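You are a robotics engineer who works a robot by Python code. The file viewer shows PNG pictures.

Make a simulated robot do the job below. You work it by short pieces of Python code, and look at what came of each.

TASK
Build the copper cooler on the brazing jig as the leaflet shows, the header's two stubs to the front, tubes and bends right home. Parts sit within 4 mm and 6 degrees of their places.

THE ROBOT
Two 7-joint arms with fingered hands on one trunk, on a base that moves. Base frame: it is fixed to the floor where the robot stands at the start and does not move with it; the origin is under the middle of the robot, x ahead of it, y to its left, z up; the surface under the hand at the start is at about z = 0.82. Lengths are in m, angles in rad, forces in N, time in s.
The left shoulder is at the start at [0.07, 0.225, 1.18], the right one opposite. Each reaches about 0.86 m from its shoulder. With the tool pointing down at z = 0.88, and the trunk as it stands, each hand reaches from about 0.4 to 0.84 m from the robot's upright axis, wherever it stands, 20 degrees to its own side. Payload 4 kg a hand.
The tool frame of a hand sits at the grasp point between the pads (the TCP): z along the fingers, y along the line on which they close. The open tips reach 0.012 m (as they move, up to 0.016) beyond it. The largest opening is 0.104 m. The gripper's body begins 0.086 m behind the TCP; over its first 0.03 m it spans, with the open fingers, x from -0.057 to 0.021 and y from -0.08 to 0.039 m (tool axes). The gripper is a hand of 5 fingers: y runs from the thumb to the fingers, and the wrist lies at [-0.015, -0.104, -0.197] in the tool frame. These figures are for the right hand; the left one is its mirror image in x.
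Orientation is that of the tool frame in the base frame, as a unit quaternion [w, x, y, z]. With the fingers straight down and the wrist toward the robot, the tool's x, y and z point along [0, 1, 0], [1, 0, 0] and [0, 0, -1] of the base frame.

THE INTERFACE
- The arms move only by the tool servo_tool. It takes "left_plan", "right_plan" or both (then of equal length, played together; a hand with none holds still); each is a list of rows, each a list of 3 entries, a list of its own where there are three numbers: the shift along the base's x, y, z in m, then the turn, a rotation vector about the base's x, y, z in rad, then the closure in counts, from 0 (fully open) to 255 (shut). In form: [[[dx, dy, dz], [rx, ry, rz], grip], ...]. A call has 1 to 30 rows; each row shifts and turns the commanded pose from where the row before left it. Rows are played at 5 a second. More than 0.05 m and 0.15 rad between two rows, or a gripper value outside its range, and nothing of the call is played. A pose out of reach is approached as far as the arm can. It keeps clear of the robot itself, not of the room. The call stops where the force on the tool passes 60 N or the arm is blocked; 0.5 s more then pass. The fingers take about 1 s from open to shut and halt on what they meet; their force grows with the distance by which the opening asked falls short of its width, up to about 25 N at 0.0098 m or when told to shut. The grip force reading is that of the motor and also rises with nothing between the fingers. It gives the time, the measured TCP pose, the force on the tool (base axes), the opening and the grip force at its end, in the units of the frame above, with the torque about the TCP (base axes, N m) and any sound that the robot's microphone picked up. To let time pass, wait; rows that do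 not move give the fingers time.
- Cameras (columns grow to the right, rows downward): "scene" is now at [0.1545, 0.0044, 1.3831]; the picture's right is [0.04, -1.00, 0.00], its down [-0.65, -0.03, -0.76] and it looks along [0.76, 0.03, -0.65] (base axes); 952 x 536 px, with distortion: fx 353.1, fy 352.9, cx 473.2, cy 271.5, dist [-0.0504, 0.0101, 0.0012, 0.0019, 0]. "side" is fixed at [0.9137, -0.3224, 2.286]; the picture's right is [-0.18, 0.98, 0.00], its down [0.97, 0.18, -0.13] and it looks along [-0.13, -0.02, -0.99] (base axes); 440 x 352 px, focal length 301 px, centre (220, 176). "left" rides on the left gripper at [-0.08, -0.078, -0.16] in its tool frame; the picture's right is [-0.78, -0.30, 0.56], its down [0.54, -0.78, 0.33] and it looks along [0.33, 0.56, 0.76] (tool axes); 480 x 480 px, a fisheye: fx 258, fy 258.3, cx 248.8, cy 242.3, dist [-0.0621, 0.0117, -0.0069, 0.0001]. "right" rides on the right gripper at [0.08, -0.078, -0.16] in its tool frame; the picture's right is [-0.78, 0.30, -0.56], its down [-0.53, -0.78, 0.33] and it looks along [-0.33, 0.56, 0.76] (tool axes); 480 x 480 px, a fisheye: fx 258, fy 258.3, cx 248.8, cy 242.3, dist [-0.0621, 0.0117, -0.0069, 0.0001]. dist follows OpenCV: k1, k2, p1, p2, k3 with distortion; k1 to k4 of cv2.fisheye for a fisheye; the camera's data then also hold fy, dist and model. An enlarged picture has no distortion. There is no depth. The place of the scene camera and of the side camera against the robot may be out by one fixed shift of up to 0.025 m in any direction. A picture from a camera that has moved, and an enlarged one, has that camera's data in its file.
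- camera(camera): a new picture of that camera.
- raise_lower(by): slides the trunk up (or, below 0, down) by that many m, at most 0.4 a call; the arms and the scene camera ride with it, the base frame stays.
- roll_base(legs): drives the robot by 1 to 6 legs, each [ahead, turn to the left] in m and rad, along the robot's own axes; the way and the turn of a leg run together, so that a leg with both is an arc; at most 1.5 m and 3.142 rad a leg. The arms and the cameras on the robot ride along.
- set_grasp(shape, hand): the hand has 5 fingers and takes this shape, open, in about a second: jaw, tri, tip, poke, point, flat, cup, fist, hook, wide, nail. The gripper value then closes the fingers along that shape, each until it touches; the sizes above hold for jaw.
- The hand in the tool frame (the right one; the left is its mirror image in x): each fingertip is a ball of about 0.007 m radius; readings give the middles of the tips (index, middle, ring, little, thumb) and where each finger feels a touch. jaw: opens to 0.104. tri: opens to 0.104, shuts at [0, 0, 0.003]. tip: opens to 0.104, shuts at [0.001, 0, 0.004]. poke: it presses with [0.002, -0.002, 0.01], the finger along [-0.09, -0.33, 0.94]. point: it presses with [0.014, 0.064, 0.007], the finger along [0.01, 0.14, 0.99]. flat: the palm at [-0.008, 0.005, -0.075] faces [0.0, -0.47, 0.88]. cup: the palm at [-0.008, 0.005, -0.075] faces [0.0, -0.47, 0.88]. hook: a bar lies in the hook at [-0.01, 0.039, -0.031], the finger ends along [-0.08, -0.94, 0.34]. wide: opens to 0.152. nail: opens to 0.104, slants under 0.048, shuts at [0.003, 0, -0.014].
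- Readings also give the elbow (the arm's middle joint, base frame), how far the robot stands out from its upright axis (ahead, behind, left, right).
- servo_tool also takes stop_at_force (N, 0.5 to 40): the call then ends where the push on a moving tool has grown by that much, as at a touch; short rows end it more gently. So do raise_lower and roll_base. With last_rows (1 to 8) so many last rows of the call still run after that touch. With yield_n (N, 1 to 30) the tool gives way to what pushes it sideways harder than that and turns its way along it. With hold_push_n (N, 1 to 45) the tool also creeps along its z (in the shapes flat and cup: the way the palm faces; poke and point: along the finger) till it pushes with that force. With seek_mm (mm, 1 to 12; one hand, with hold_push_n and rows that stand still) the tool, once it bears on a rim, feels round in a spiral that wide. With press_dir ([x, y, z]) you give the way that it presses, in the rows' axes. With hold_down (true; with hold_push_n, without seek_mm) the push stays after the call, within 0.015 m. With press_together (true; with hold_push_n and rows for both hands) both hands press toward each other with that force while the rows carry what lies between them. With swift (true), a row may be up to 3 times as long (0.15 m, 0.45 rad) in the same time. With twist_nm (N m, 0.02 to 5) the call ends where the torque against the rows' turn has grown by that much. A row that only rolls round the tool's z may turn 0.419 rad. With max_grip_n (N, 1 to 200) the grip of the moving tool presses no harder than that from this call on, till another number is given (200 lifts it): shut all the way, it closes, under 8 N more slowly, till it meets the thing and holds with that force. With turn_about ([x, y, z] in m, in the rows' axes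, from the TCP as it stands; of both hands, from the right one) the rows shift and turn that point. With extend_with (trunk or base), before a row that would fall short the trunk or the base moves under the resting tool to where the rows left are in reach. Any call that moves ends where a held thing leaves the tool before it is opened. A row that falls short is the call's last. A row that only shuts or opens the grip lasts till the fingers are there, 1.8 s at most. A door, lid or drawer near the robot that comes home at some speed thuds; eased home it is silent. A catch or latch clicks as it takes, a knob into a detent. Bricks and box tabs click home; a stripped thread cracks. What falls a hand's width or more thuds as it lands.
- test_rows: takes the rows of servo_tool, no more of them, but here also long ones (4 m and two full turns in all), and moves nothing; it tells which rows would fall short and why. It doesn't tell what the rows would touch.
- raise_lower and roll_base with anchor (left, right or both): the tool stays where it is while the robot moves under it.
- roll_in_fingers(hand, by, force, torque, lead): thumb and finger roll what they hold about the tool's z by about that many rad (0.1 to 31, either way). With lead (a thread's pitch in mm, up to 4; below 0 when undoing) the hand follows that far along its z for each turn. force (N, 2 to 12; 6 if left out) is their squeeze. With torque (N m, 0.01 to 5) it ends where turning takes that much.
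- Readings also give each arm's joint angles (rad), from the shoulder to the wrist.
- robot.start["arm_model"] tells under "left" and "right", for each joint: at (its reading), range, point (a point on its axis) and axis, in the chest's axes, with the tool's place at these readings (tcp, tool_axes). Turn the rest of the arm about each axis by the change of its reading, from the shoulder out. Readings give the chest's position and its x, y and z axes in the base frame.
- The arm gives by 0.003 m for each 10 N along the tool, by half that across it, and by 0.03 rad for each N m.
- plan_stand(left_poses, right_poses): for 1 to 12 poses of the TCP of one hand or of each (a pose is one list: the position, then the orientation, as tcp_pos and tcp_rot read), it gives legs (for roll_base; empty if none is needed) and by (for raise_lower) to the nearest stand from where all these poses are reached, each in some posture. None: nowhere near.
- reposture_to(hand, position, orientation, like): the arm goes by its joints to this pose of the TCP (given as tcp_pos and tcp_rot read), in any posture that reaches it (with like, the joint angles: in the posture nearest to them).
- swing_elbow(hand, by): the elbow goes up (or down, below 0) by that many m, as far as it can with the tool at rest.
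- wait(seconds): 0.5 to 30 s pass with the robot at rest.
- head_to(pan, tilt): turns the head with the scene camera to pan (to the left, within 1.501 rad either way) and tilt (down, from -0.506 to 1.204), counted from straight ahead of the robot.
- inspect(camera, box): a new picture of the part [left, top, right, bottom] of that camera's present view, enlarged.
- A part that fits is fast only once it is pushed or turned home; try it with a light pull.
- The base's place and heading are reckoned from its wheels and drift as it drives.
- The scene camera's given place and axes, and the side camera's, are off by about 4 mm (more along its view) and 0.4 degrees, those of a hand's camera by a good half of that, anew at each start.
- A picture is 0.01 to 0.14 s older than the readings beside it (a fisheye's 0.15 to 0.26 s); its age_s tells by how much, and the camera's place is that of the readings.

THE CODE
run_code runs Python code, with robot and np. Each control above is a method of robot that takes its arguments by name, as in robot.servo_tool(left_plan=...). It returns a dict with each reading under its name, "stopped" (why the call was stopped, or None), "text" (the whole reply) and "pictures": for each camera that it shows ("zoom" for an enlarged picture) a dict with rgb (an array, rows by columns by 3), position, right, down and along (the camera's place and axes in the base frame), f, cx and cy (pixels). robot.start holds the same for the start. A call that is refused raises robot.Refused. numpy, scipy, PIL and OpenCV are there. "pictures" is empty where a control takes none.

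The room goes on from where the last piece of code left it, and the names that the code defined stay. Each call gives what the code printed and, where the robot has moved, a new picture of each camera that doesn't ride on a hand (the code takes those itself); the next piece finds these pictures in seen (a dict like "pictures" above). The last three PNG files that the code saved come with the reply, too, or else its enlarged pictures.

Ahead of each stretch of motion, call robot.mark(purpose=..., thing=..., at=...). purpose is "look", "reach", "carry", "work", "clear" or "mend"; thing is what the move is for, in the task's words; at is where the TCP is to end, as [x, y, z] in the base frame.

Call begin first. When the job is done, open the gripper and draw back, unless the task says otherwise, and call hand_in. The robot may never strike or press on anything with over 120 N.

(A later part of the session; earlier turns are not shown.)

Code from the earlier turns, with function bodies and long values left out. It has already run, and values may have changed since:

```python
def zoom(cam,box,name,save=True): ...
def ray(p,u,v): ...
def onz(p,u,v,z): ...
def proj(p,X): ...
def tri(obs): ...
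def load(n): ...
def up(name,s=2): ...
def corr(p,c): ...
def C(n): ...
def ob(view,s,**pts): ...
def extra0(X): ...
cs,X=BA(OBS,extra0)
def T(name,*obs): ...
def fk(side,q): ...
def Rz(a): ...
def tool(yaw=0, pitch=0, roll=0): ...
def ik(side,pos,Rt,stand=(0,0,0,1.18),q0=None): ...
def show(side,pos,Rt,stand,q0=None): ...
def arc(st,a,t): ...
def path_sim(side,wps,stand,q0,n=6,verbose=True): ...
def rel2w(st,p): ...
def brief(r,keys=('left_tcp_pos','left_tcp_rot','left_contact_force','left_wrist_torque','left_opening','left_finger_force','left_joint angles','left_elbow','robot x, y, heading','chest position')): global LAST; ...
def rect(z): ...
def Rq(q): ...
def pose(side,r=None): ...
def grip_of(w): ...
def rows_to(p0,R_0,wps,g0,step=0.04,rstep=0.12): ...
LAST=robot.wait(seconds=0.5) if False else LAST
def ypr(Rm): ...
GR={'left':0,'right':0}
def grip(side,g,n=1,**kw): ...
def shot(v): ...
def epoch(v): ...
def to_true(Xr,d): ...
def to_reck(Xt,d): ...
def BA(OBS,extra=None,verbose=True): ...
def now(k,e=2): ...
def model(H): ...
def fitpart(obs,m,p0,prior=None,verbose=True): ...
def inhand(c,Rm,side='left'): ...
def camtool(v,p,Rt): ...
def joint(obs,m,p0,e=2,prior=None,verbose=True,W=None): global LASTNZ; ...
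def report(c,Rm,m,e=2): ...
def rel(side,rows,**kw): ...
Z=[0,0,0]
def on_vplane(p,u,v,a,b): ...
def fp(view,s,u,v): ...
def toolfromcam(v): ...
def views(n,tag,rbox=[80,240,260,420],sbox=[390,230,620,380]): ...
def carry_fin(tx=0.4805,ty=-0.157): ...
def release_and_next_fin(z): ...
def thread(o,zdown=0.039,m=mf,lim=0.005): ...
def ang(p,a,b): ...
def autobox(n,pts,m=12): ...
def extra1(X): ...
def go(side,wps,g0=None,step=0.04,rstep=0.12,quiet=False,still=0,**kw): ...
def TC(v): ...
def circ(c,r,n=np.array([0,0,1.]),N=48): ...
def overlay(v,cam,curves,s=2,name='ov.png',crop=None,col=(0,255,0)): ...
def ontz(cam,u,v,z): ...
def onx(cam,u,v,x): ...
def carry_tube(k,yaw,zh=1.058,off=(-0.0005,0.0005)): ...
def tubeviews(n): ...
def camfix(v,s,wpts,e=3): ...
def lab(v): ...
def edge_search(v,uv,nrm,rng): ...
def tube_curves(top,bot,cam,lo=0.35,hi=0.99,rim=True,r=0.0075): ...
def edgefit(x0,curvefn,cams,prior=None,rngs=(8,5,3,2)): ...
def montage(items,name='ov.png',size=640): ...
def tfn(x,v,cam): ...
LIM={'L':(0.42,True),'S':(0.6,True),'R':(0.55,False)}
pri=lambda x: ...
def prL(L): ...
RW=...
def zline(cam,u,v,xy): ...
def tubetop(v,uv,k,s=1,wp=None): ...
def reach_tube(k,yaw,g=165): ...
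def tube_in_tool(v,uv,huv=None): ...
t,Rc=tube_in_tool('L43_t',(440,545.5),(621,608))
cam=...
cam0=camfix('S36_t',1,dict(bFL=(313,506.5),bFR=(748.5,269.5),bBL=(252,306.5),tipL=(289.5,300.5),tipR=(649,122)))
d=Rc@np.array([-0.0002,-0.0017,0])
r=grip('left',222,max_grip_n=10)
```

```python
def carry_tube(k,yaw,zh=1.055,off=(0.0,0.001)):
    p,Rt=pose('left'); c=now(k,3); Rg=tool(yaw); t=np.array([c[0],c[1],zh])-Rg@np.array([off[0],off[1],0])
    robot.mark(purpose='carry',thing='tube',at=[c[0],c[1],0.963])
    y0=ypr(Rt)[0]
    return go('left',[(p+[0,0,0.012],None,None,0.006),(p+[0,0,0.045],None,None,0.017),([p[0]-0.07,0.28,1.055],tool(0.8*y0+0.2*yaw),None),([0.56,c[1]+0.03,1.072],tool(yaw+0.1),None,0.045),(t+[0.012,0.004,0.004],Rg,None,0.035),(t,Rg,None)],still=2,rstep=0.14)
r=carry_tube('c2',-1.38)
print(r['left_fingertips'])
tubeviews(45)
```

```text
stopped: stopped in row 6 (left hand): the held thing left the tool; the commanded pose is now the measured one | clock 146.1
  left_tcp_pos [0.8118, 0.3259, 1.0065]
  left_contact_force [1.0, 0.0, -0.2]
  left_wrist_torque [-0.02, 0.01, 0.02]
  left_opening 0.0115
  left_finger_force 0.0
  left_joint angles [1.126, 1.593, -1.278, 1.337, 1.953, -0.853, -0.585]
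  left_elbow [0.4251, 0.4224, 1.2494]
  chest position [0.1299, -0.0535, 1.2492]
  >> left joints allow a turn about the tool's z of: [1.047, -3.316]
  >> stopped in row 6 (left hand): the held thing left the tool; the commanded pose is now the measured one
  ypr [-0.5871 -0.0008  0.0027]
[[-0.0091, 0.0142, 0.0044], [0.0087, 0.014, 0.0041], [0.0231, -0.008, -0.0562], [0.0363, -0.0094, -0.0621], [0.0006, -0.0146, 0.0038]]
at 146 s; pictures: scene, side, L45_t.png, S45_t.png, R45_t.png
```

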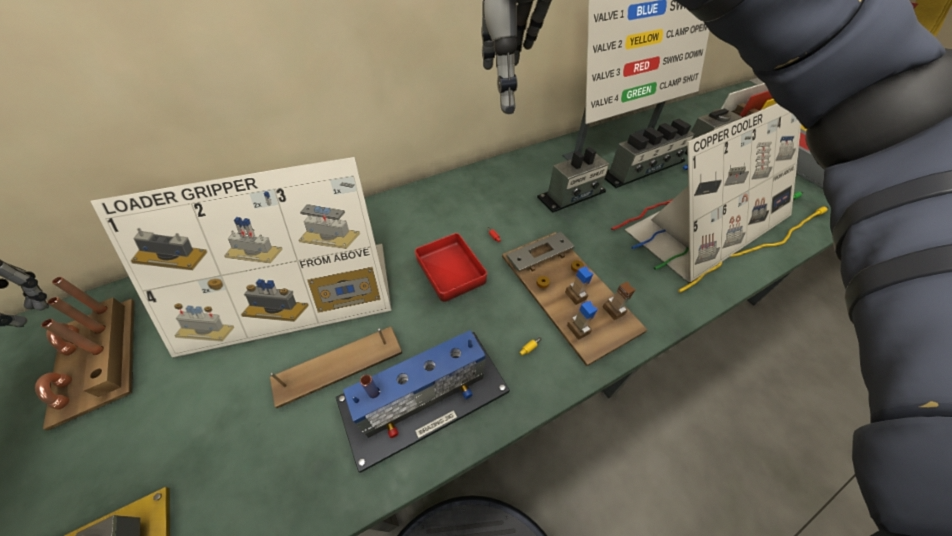

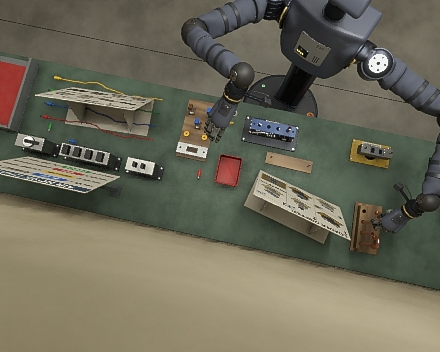

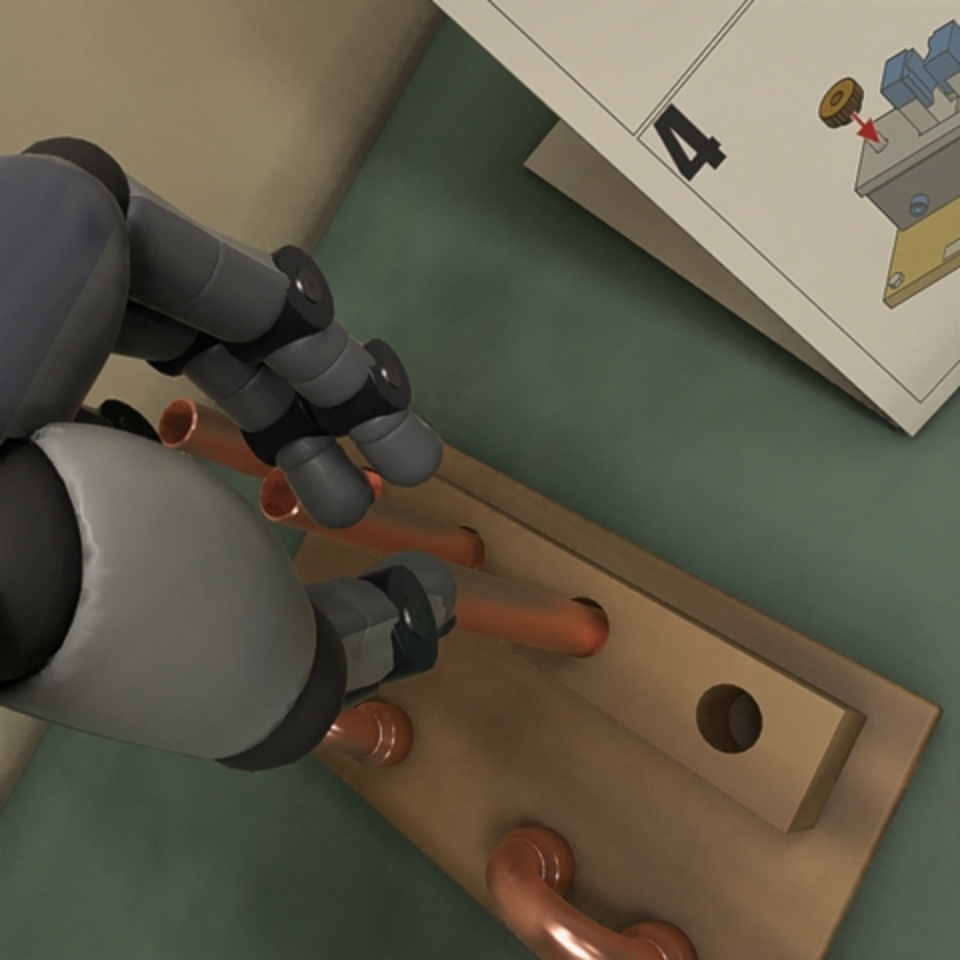

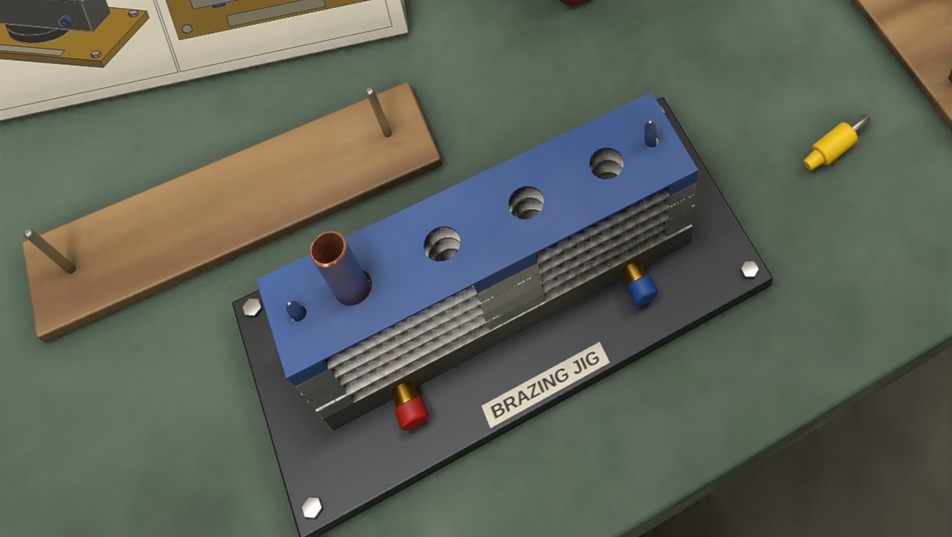

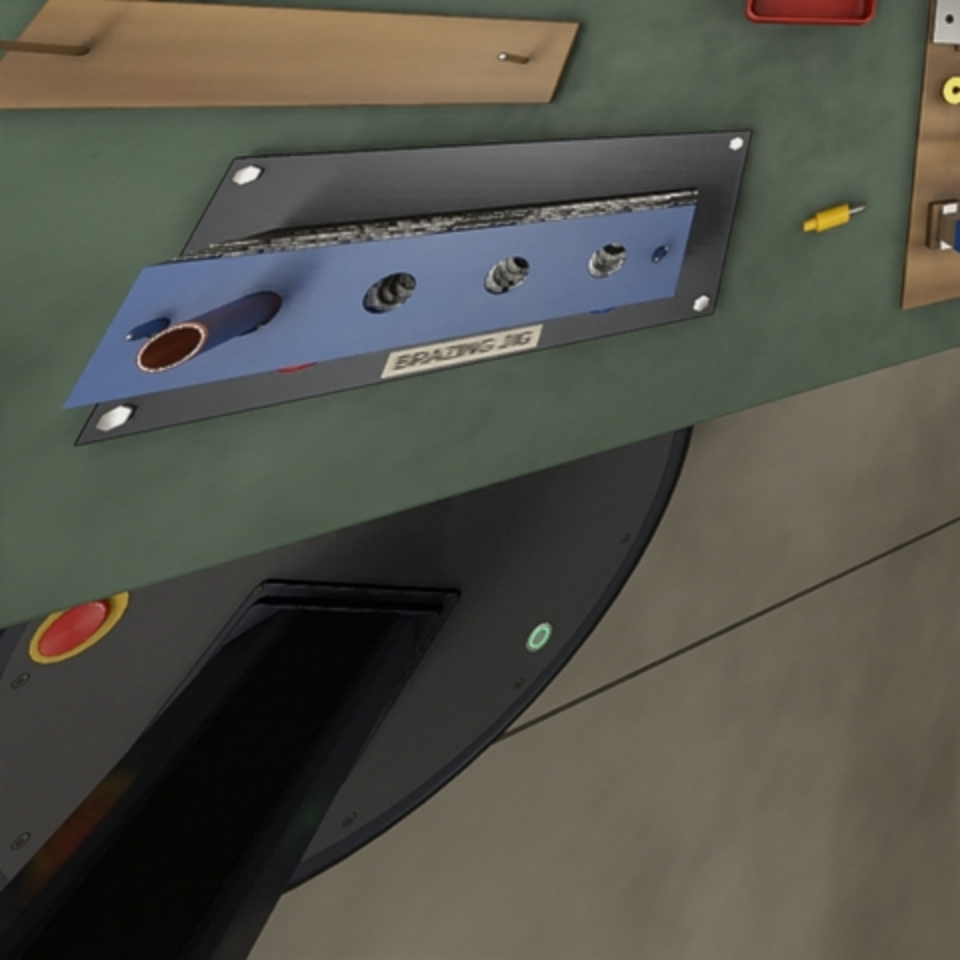

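```python
robot.mark(purpose='mend',thing='tube',at=[0.8235,0.337,0.952])
r=robot.set_grasp(shape='tip',hand='left'); GR['left']=0; brief(r,('left_tcp_pos','left_opening','left_fingertips'))
r=go('left',[([0.8235,0.3365,0.995],tool(-0.55),130,0.006),([0.8235,0.3365,0.983],tool(-0.55),172,0.006)],still=2)
print(r['left_fingertips'])
zoom('left',[170,170,370,370],'L46_t',False);up('L46_t')
```

```text
stopped: None | clock 147.0
  left_tcp_pos [0.8096, 0.3251, 1.0089]
  left_opening 0.0924
  left_fingertips [[-0.0007, 0.0553, 0.0032], [0.0091, -0.0046, -0.0454], [0.0243, -0.0068, -0.0547], [0.0363, -0.0094, -0.0621], [0.0, -0.0582, 0.0014]]
stopped: None | clock 149.2
  left_tcp_pos [0.8232, 0.337, 0.9822]
  left_contact_force [-0.2, -0.3, -1.0]
  left_wrist_torque [0.0, -0.03, 0.01]
  left_opening 0.0343
  left_finger_force 0.1
  left_joint angles [1.089, 1.539, -1.297, 1.232, 2.004, -0.812, -0.635]
  left_elbow [0.4369, 0.4142, 1.2442]
  chest position [0.1271, -0.055, 1.2491]
  >> left_mean force: [-0.03, -0.12, -0.09]
  >> right_mean force: [-0.22, 0.06, 0.11]
  >> left joints allow a turn about the tool's z of: [0.873, -2.967]
  ypr [-0.5486  0.0008 -0.0027]
[[-0.0013, 0.0212, 0.0036], [0.0096, -0.0028, -0.0469], [0.0248, -0.0071, -0.0563], [0.036, -0.0087, -0.0619], [0.0002, -0.0248, 0.0031]]
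at 149 s; pictures: scene, side, L46_t.png
```

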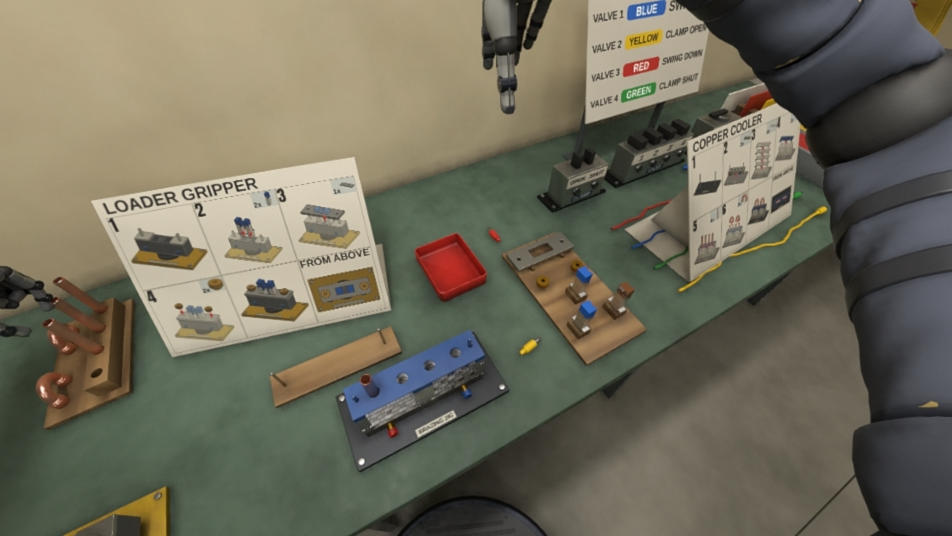

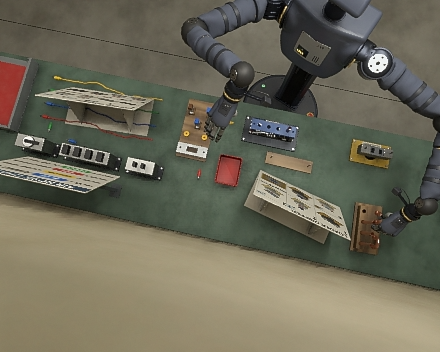

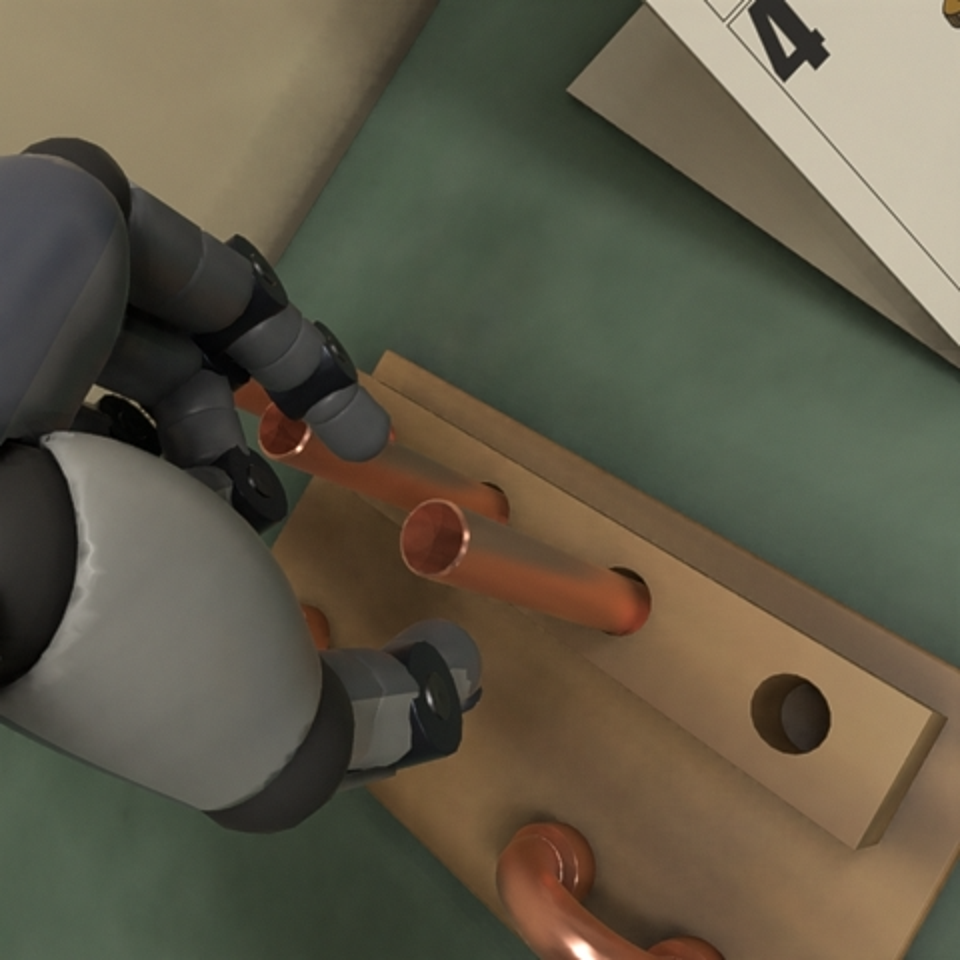

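```python
def grasp_tube(v,uv,huv=None,tgt=(-0.0005,-0.001)):
    t,Rc=tube_in_tool(v,uv,huv)
    d=Rc@np.array([t[0]-tgt[0],t[1]-tgt[1],0]); dz=t[2]+0.011; print('shift',d,dz)
    assert np.abs(d).max()<0.008
    r=rel('left',[([d[0],d[1],-0.01],Z,175),([0,0,-(dz-0.01)*0.6],Z,178),([0,0,-(dz-0.01)*0.4],Z,180)])
    return grip('left',255,max_grip_n=12)
r=grasp_tube('L46_t',(435.5,538.5),(619,601))
zoom('left',[170,170,370,370],'L47_t',False);up('L47_t')
```

```text
edge fit median |r| 0.08
tool [0.0006 0.0016 0.0208] [0.0007 0.0017 0.0203] pc [0.8217 0.338  0.9824] [0.8232 0.337  0.9822]
hole [0.0004 0.0023 0.1223]
shift [ 0.0028 -0.0004  0.    ] 0.031795964871050256
stopped: None | clock 150.2
  left_tcp_pos [0.8258, 0.3373, 0.9509]
  left_contact_force [-0.7, 0.0, -0.3]
  left_wrist_torque [-0.01, 0.02, -0.03]
  left_opening 0.0307
  >> left joints allow a turn about the tool's z of: [0.873, -2.967]
  ypr [-0.5486  0.0015 -0.0054]
stopped: None | clock 151.9
  left_tcp_pos [0.8257, 0.3376, 0.9509]
  left_contact_force [1.2, 0.8, 0.1]
  left_wrist_torque [-0.01, 0.0, -0.02]
  left_opening 0.0107
  left_finger_force 12.2
  left_fingertips [[-0.0011, 0.0121, 0.0036], [0.0088, -0.0043, -0.0521], [0.0253, -0.0075, -0.0612], [0.0356, -0.0071, -0.0658], [0.0002, -0.0113, 0.003]]
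  >> left_mean force: [0.24, -0.19, 0.2]
  >> left_touch: [[-0.0024, 0.0085, 0.0039], -, -, -, [-0.0016, -0.0069, 0.0029]]
  >> right_mean force: [0.06, 0.19, -0.12]
  >> left joints allow a turn about the tool's z of: [0.873, -2.967]
  ypr [-0.5486  0.0008 -0.0027]
at 152 s; pictures: scene, side, L47_t.png
```

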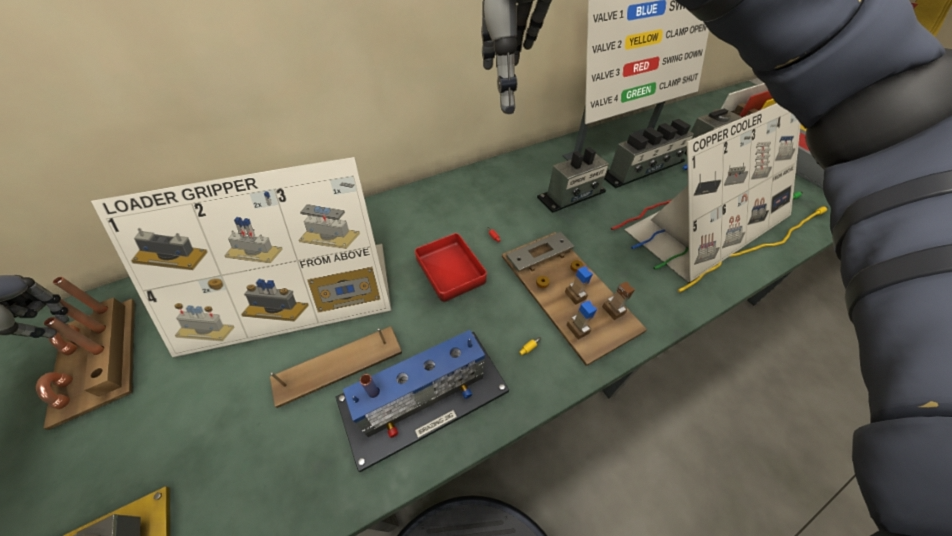

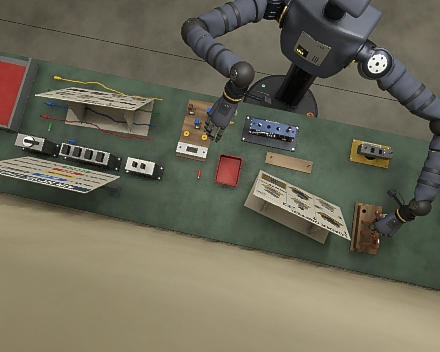

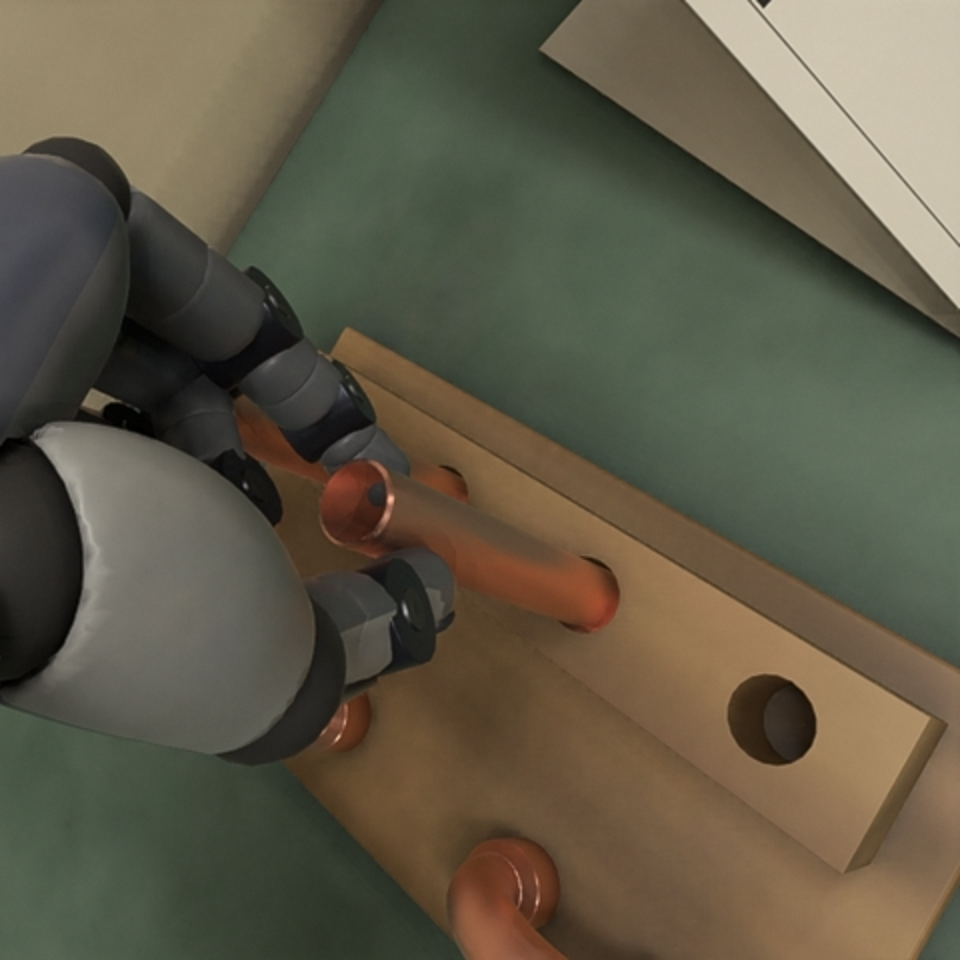

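```python
def tube_tool_fit(v,uv,huv,zt=-0.011,zb=0.0905,full=False):
    tc=TC(v); t=onz(tc,uv[0]/2,uv[1]/2,zt); h=onz(tc,huv[0]/2,huv[1]/2,zb)
    x=edgefit(np.r_[t],lambda x,v_,cam:[circ(x[:3],0.0079,N=40)],{v:tc},prior=lambda x:np.array([(x[2]-zt)/0.001]),rngs=(2,1.5))
    print('top',t,x,'low',h); return x,h
x,h=tube_tool_fit('L47_t',(357.5,503),(585,595))
tips=np.array(LAST['left_fingertips']); tc=TC('L47_t')
overlay('L47_t',tc,[circ(t,0.007,t-tc['position']) for t in tips[[0,4]]]+[circ(x,0.0079)],s=4,crop=(500,700,1200,1400))
tips=np.array([[-0.0013,0.0212,0.0036],[0.0002,-0.0248,0.0031]]);tc=TC('L46_t')
overlay('L46_t',tc,[circ(t,0.007,t-tc['position']) for t in tips],s=4,crop=(500,700,1200,1500),name='ov2.png')
```

```text
edge fit median |r| 0.10
top [-0.0019  0.001  -0.011 ] [ 0.0002  0.0033 -0.007 ] low [-0.0013 -0.0014  0.0905]
at 152 s; pictures: ov.png, ov2.png
```

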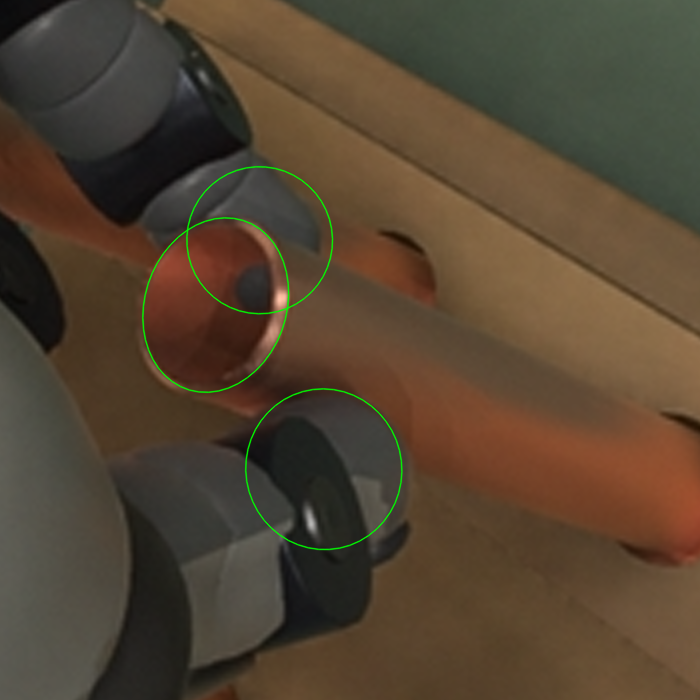

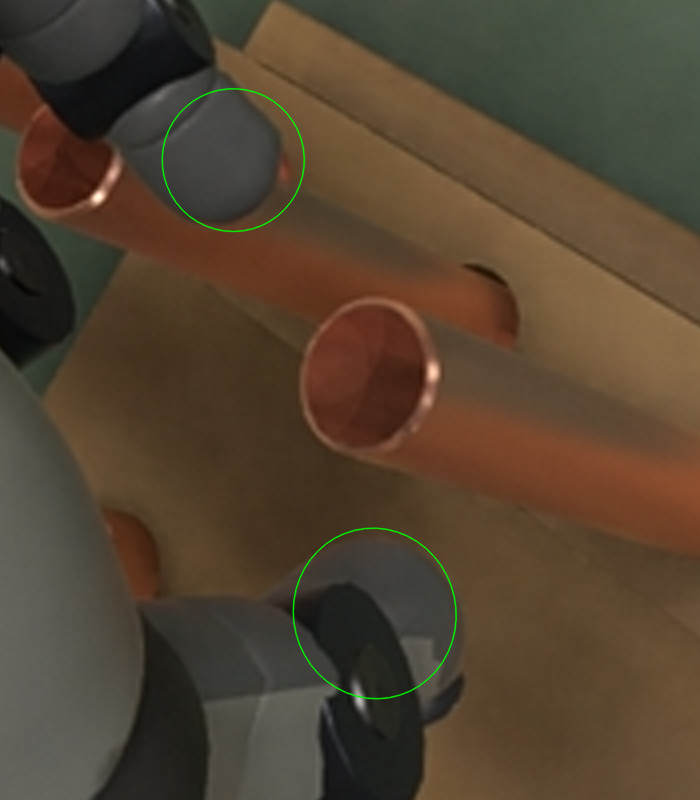

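```python
c=now('c2',3)
robot.mark(purpose='carry',thing='tube',at=[c[0],c[1],0.963])
r=rel('left',[([0,0,0.005],Z,None),([0,0,0.007],Z,None),([0,0,0.008],Z,None)])
print(r['left_fingertips'][0],r['left_fingertips'][4],r['left_touch'],r['left_finger_force'])
zoom('left',[170,170,370,370],'L48_t',False);up('L48_t')
```

```text
stopped: None | clock 153.0
  left_tcp_pos [0.8266, 0.3373, 0.9703]
  left_contact_force [0.9, 0.4, 0.3]
  left_wrist_torque [0.01, 0.0, 0.0]
  left_opening 0.0106
  >> left_touch: [[-0.0022, 0.008, 0.0039], -, -, -, [-0.0027, -0.0073, 0.0035]]
  >> left joints allow a turn about the tool's z of: [0.873, -2.967]
  ypr [-0.5486  0.0025 -0.0037]
[-0.0011, 0.0121, 0.0036] [0.0002, -0.0113, 0.003] [[-0.0022, 0.008, 0.0039], None, None, None, [-0.0027, -0.0073, 0.0035]] 12.0
at 153 s; pictures: scene, side, L48_t.png
```

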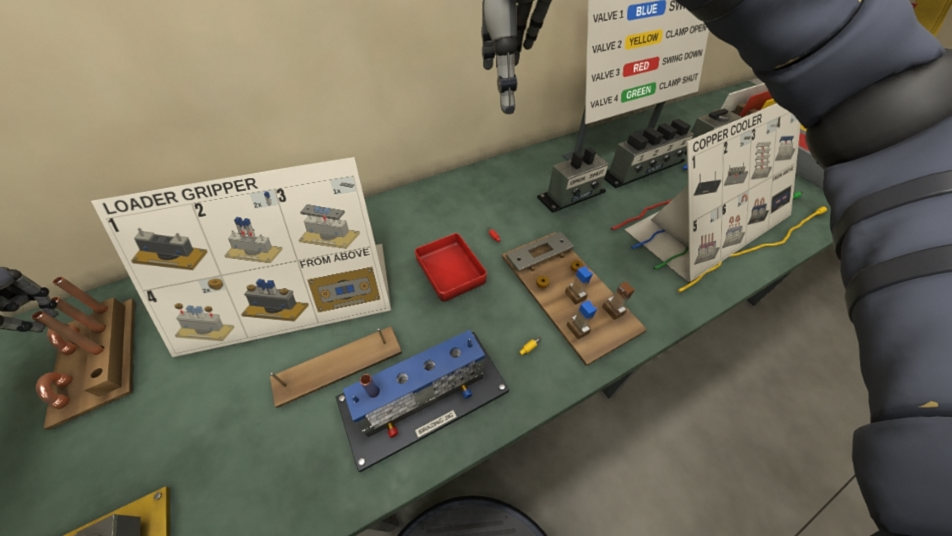

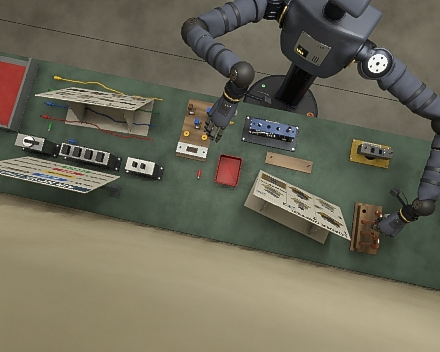

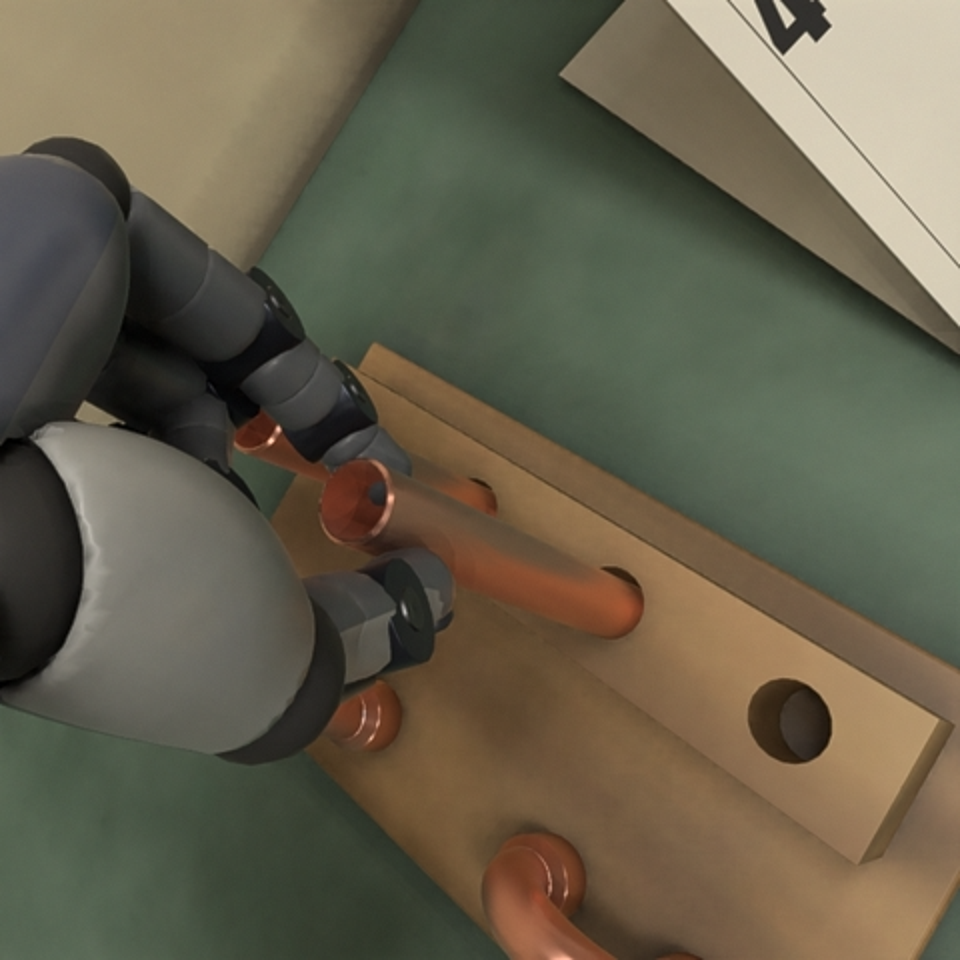

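```python
x,h=tube_tool_fit('L48_t',(356,503),(615,606),zb=0.11)
r=robot.wait(seconds=1.5); print(r['left_fingertips'][0],r['left_fingertips'][4],r['left_touch'],r['left_finger_force'],r['left_opening'])
zoom('left',[170,170,370,370],'L49_t',False);up('L49_t')
x,h=tube_tool_fit('L49_t',(356,503),(615,606),zb=0.11)
```

```text
edge fit median |r| 0.16
top [-0.0016  0.0012 -0.011 ] [-0.0016  0.0014 -0.0109] low [-0.0015 -0.0018  0.11  ]
[-0.0011, 0.0121, 0.0036] [-0.0011, -0.0115, 0.0035] [[-0.0024, 0.0077, 0.0037], None, None, None, [-0.0014, -0.007, 0.0026]] 11.9 0.0106
 edge fit median |r| 0.17
top [-0.0016  0.0012 -0.011 ] [-0.0016  0.0014 -0.0109] low [-0.0015 -0.0018  0.11  ]
at 154 s; pictures: scene, side, L49_t.png
```

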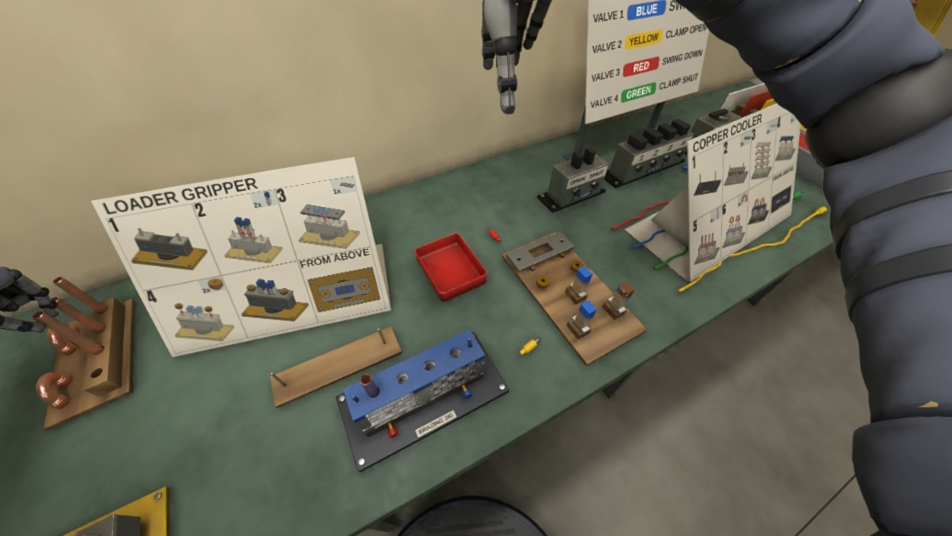

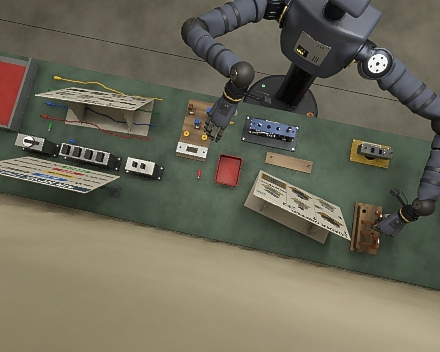

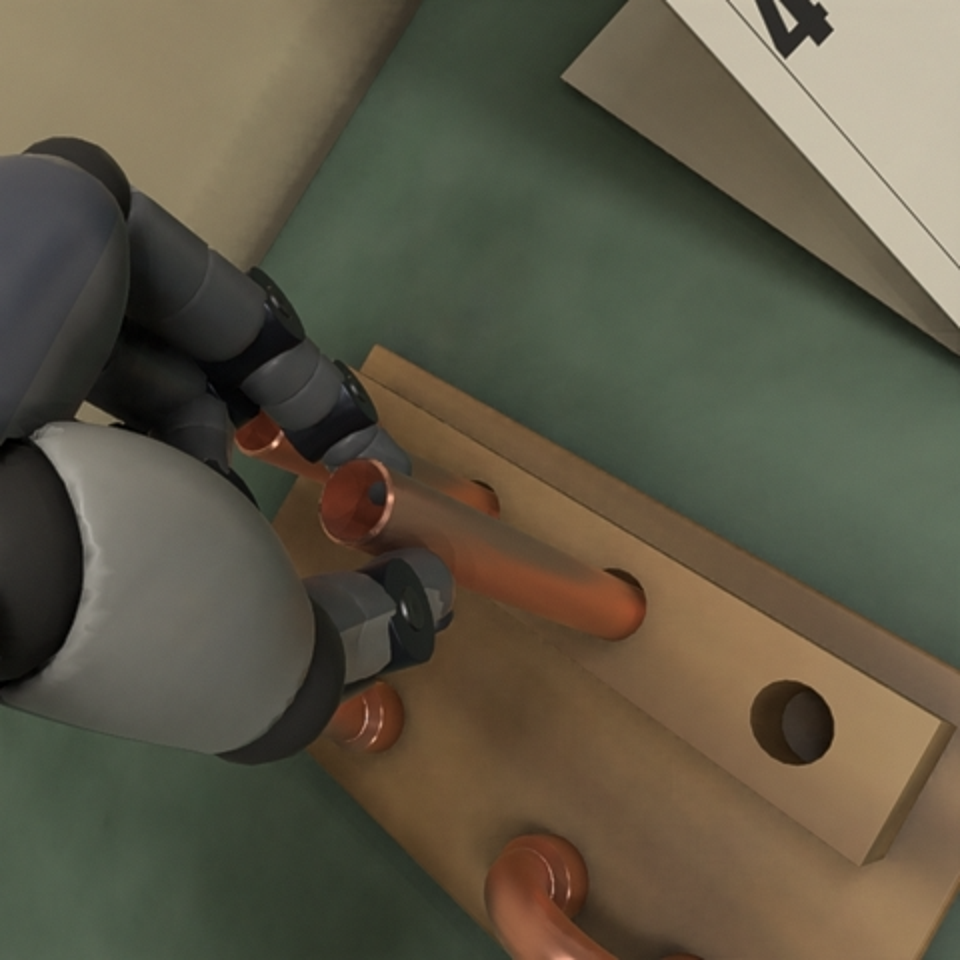

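```python
r=carry_tube('c2',-1.38,off=(-0.0015,0.0))
print(r['left_fingertips'][0],r['left_fingertips'][4],r['left_touch'],r['left_finger_force'],r['left_opening'])
tubeviews(50)
```

```text
stopped: None | clock 159.1
  left_tcp_pos [0.4801, -0.1323, 1.055]
  left_contact_force [0.7, -0.1, -0.1]
  left_wrist_torque [0.03, 0.01, -0.01]
  left_opening 0.0106
  left_finger_force 12.4
  left_joint angles [1.271, 0.876, -1.232, 2.48, 1.169, -1.25, 0.614]
  left_elbow [0.5769, 0.2597, 1.1888]
  chest position [0.1262, -0.0538, 1.2482]
  >> left_mean force: [-0.65, -0.5, -0.98]
  >> left_touch: [[-0.0023, 0.0078, 0.0037], -, -, -, [-0.0024, -0.0067, 0.0034]]
  >> right_mean force: [0.67, -0.01, 0.33]
  >> left joints allow a turn about the tool's z of: [3.84, 0.0]
  ypr [-1.3826 -0.0018  0.0022]
[-0.0013, 0.012, 0.0039] [-0.0011, -0.0115, 0.0035] [[-0.0023, 0.0078, 0.0037], None, None, None, [-0.0024, -0.0067, 0.0034]] 12.4 0.0106
at 159 s; pictures: scene, side, L50_t.png, S50_t.png, R50_t.png
```

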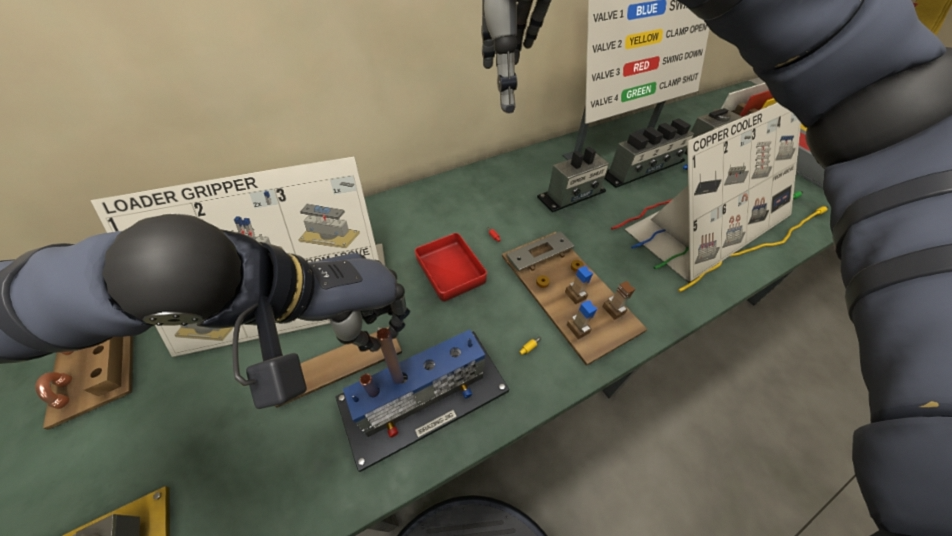

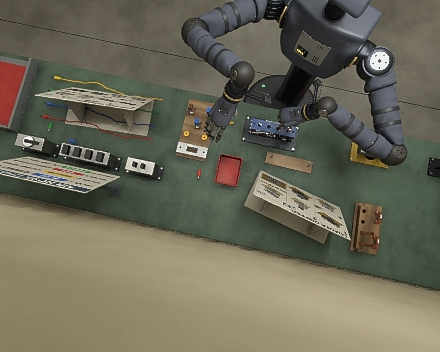

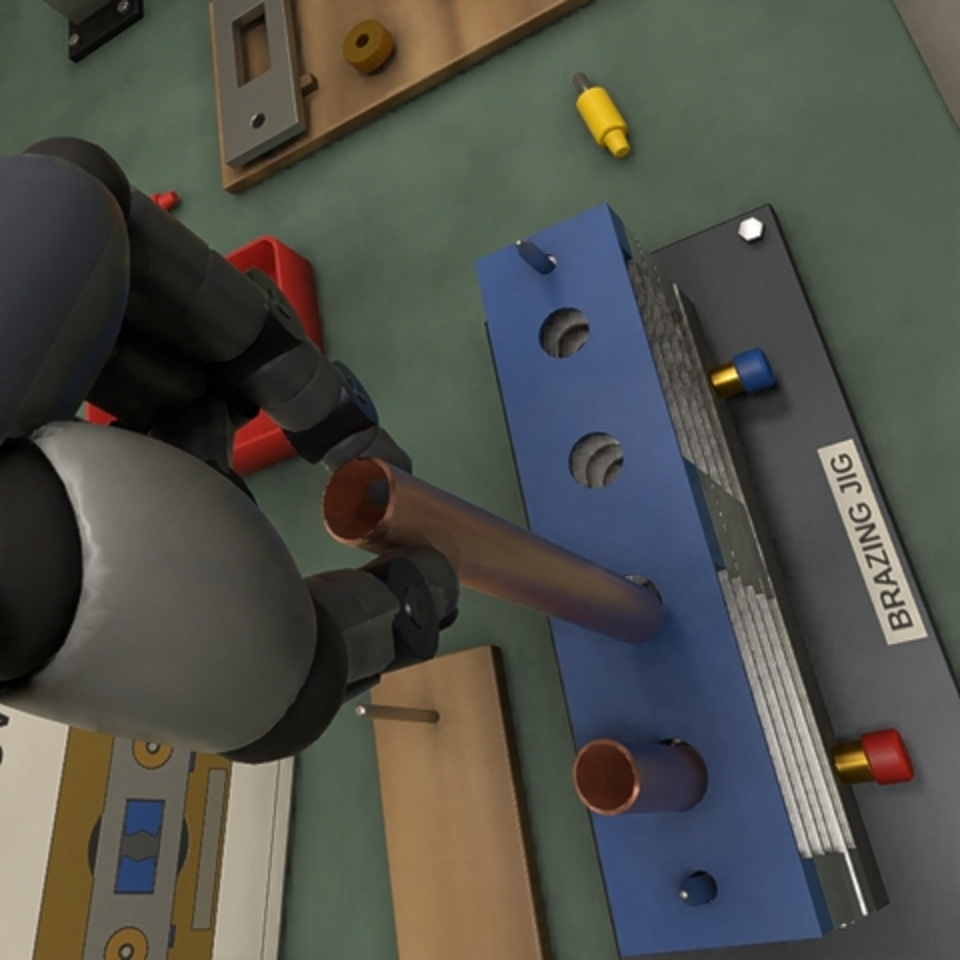

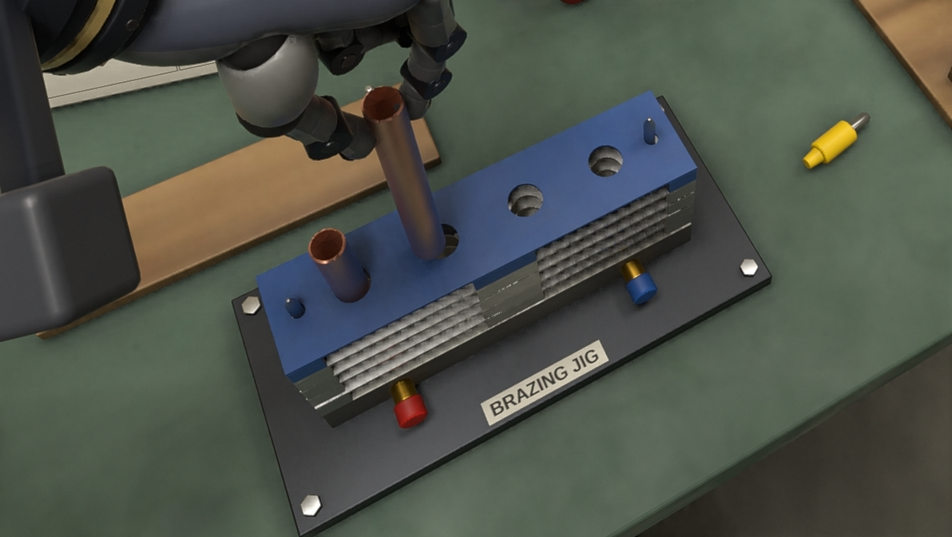

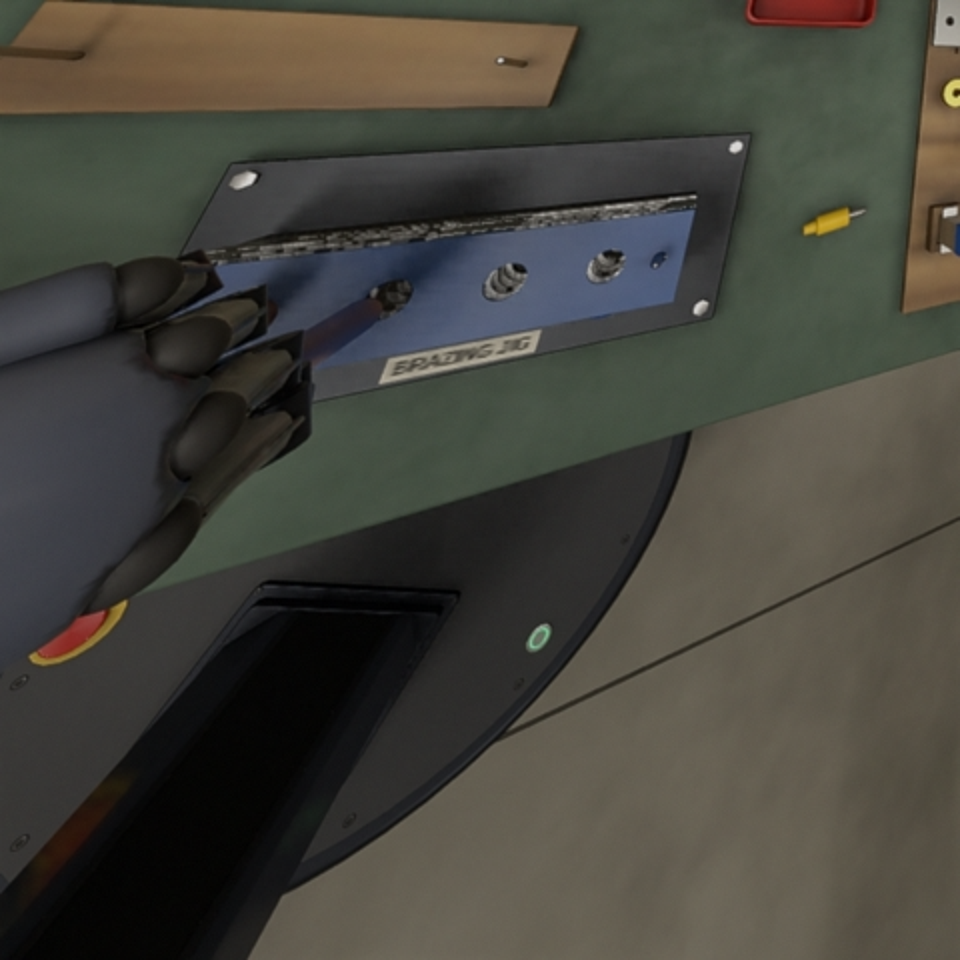

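```python
print(RW)
cL=camfix('L50_t',2,{'c3':(596.5,460),'c4':(564.5,332.5),'bFR':(608,204),'bBR':(476,261),'bFL':(823,937),'tipL':(684,894),'tipR':(519,243)})
cS=camfix('S50_t',1,{'c3':(525.5,200),'c4':(605.5,161),'bBL':(257,277),'bFL':(285,375),'bFR':(696,168),'bBR':(651,91),'tipL':(288,299),'tipR':(649,119)})
cR=camfix('R50_t',2,{'c2':(391,298),'c3':(505.5,281),'c4':(605.5,266)})
cams={'L50_t':cL,'S50_t':cS,'R50_t':cR}
print(LIM)
```

```text
{'c2': (385.5, 300), 'c3': (504, 282.5), 'c4': (605, 266.5), 'cFR': (673, 301.5), 'bBL': (245, 180.5), 'bBR': (736.5, 147.5), 'bFR': (701.5, 307.5), 'bFL': (112, 425.5)}
 cam L50_t rms 27.46 [-74.5341  67.9308  -2.9781 -19.2188 -22.4111   3.4439]
 cam S50_t rms 34.45 [-95.0051   0.9458 -22.8794  -1.7871 -52.4713   0.9885]
 cam R50_t rms 0.49 [-0.9712 -2.7423 -0.9682  0.1766  0.2068 -1.6628]
{'L': (0.42, True), 'S': (0.6, True), 'R': (0.55, False)}
at 159 s; pictures: none, as the robot has not moved
```

```python
cL=camfix('L50_t',2,{'c3':(596.5,460),'c4':(564.5,332.5),'cFR':(608,204),'cBR':(476,261),'cFL':(823,937),'tipL':(684,894),'tipR':(519,243),'bFR':(750,229)})
cS=camfix('S50_t',1,{'c3':(525.5,200),'c4':(605.5,161),'cBL':(257,277),'cFL':(285,375),'cFR':(696,168),'cBR':(651,91),'tipL':(288,299),'tipR':(649,119),'bFL':(310.5,505),'bFR':(748.5,267.5),'bBL':(250.5,305)})
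cR=camfix('R50_t',2,{'c3':(505.5,281),'c4':(605.5,266),'bBL':(243,180),'bBR':(736,147),'bFR':(701,307.5)})
cams={'L50_t':cL,'S50_t':cS,'R50_t':cR}
top,e=tri([(cL,360/2,500/2),(cS,383,104)]); print(top,e)
bot=onz(cL,635/2,612/2,top[2]-0.131); print(bot)
x=edgefit(np.r_[top,bot,0.0079],tfn,cams,prior=prL(0.131),rngs=(3,2,2)); print(x,now('c2',3),pose('left')[0])
montage([(v,c,tfn(x,v,c)) for v,c in cams.items()])
```

```text
cam L50_t rms 0.27 [-0.8827  2.2066  0.281   0.9237  0.9057 -2.4788]
 cam S50_t rms 0.65 [ 0.8961 -0.0804 -1.003  -0.6448  1.5211 -1.0446]
 cam R50_t rms 0.17 [-1.842  -1.2107 -0.1168 -0.8554  0.9121 -0.6851]
[ 0.4741 -0.1316  1.0702] [0.0005, 0.0005]
[ 0.4743 -0.1282  0.9392]
 edge fit median |r| 0.20
[ 0.4739 -0.1314  1.0693  0.4746 -0.1272  0.9384  0.0079] [ 0.4786 -0.1326  0.926 ] [ 0.4801 -0.1323  1.055 ]
at 159 s; pictures: ov.png
```

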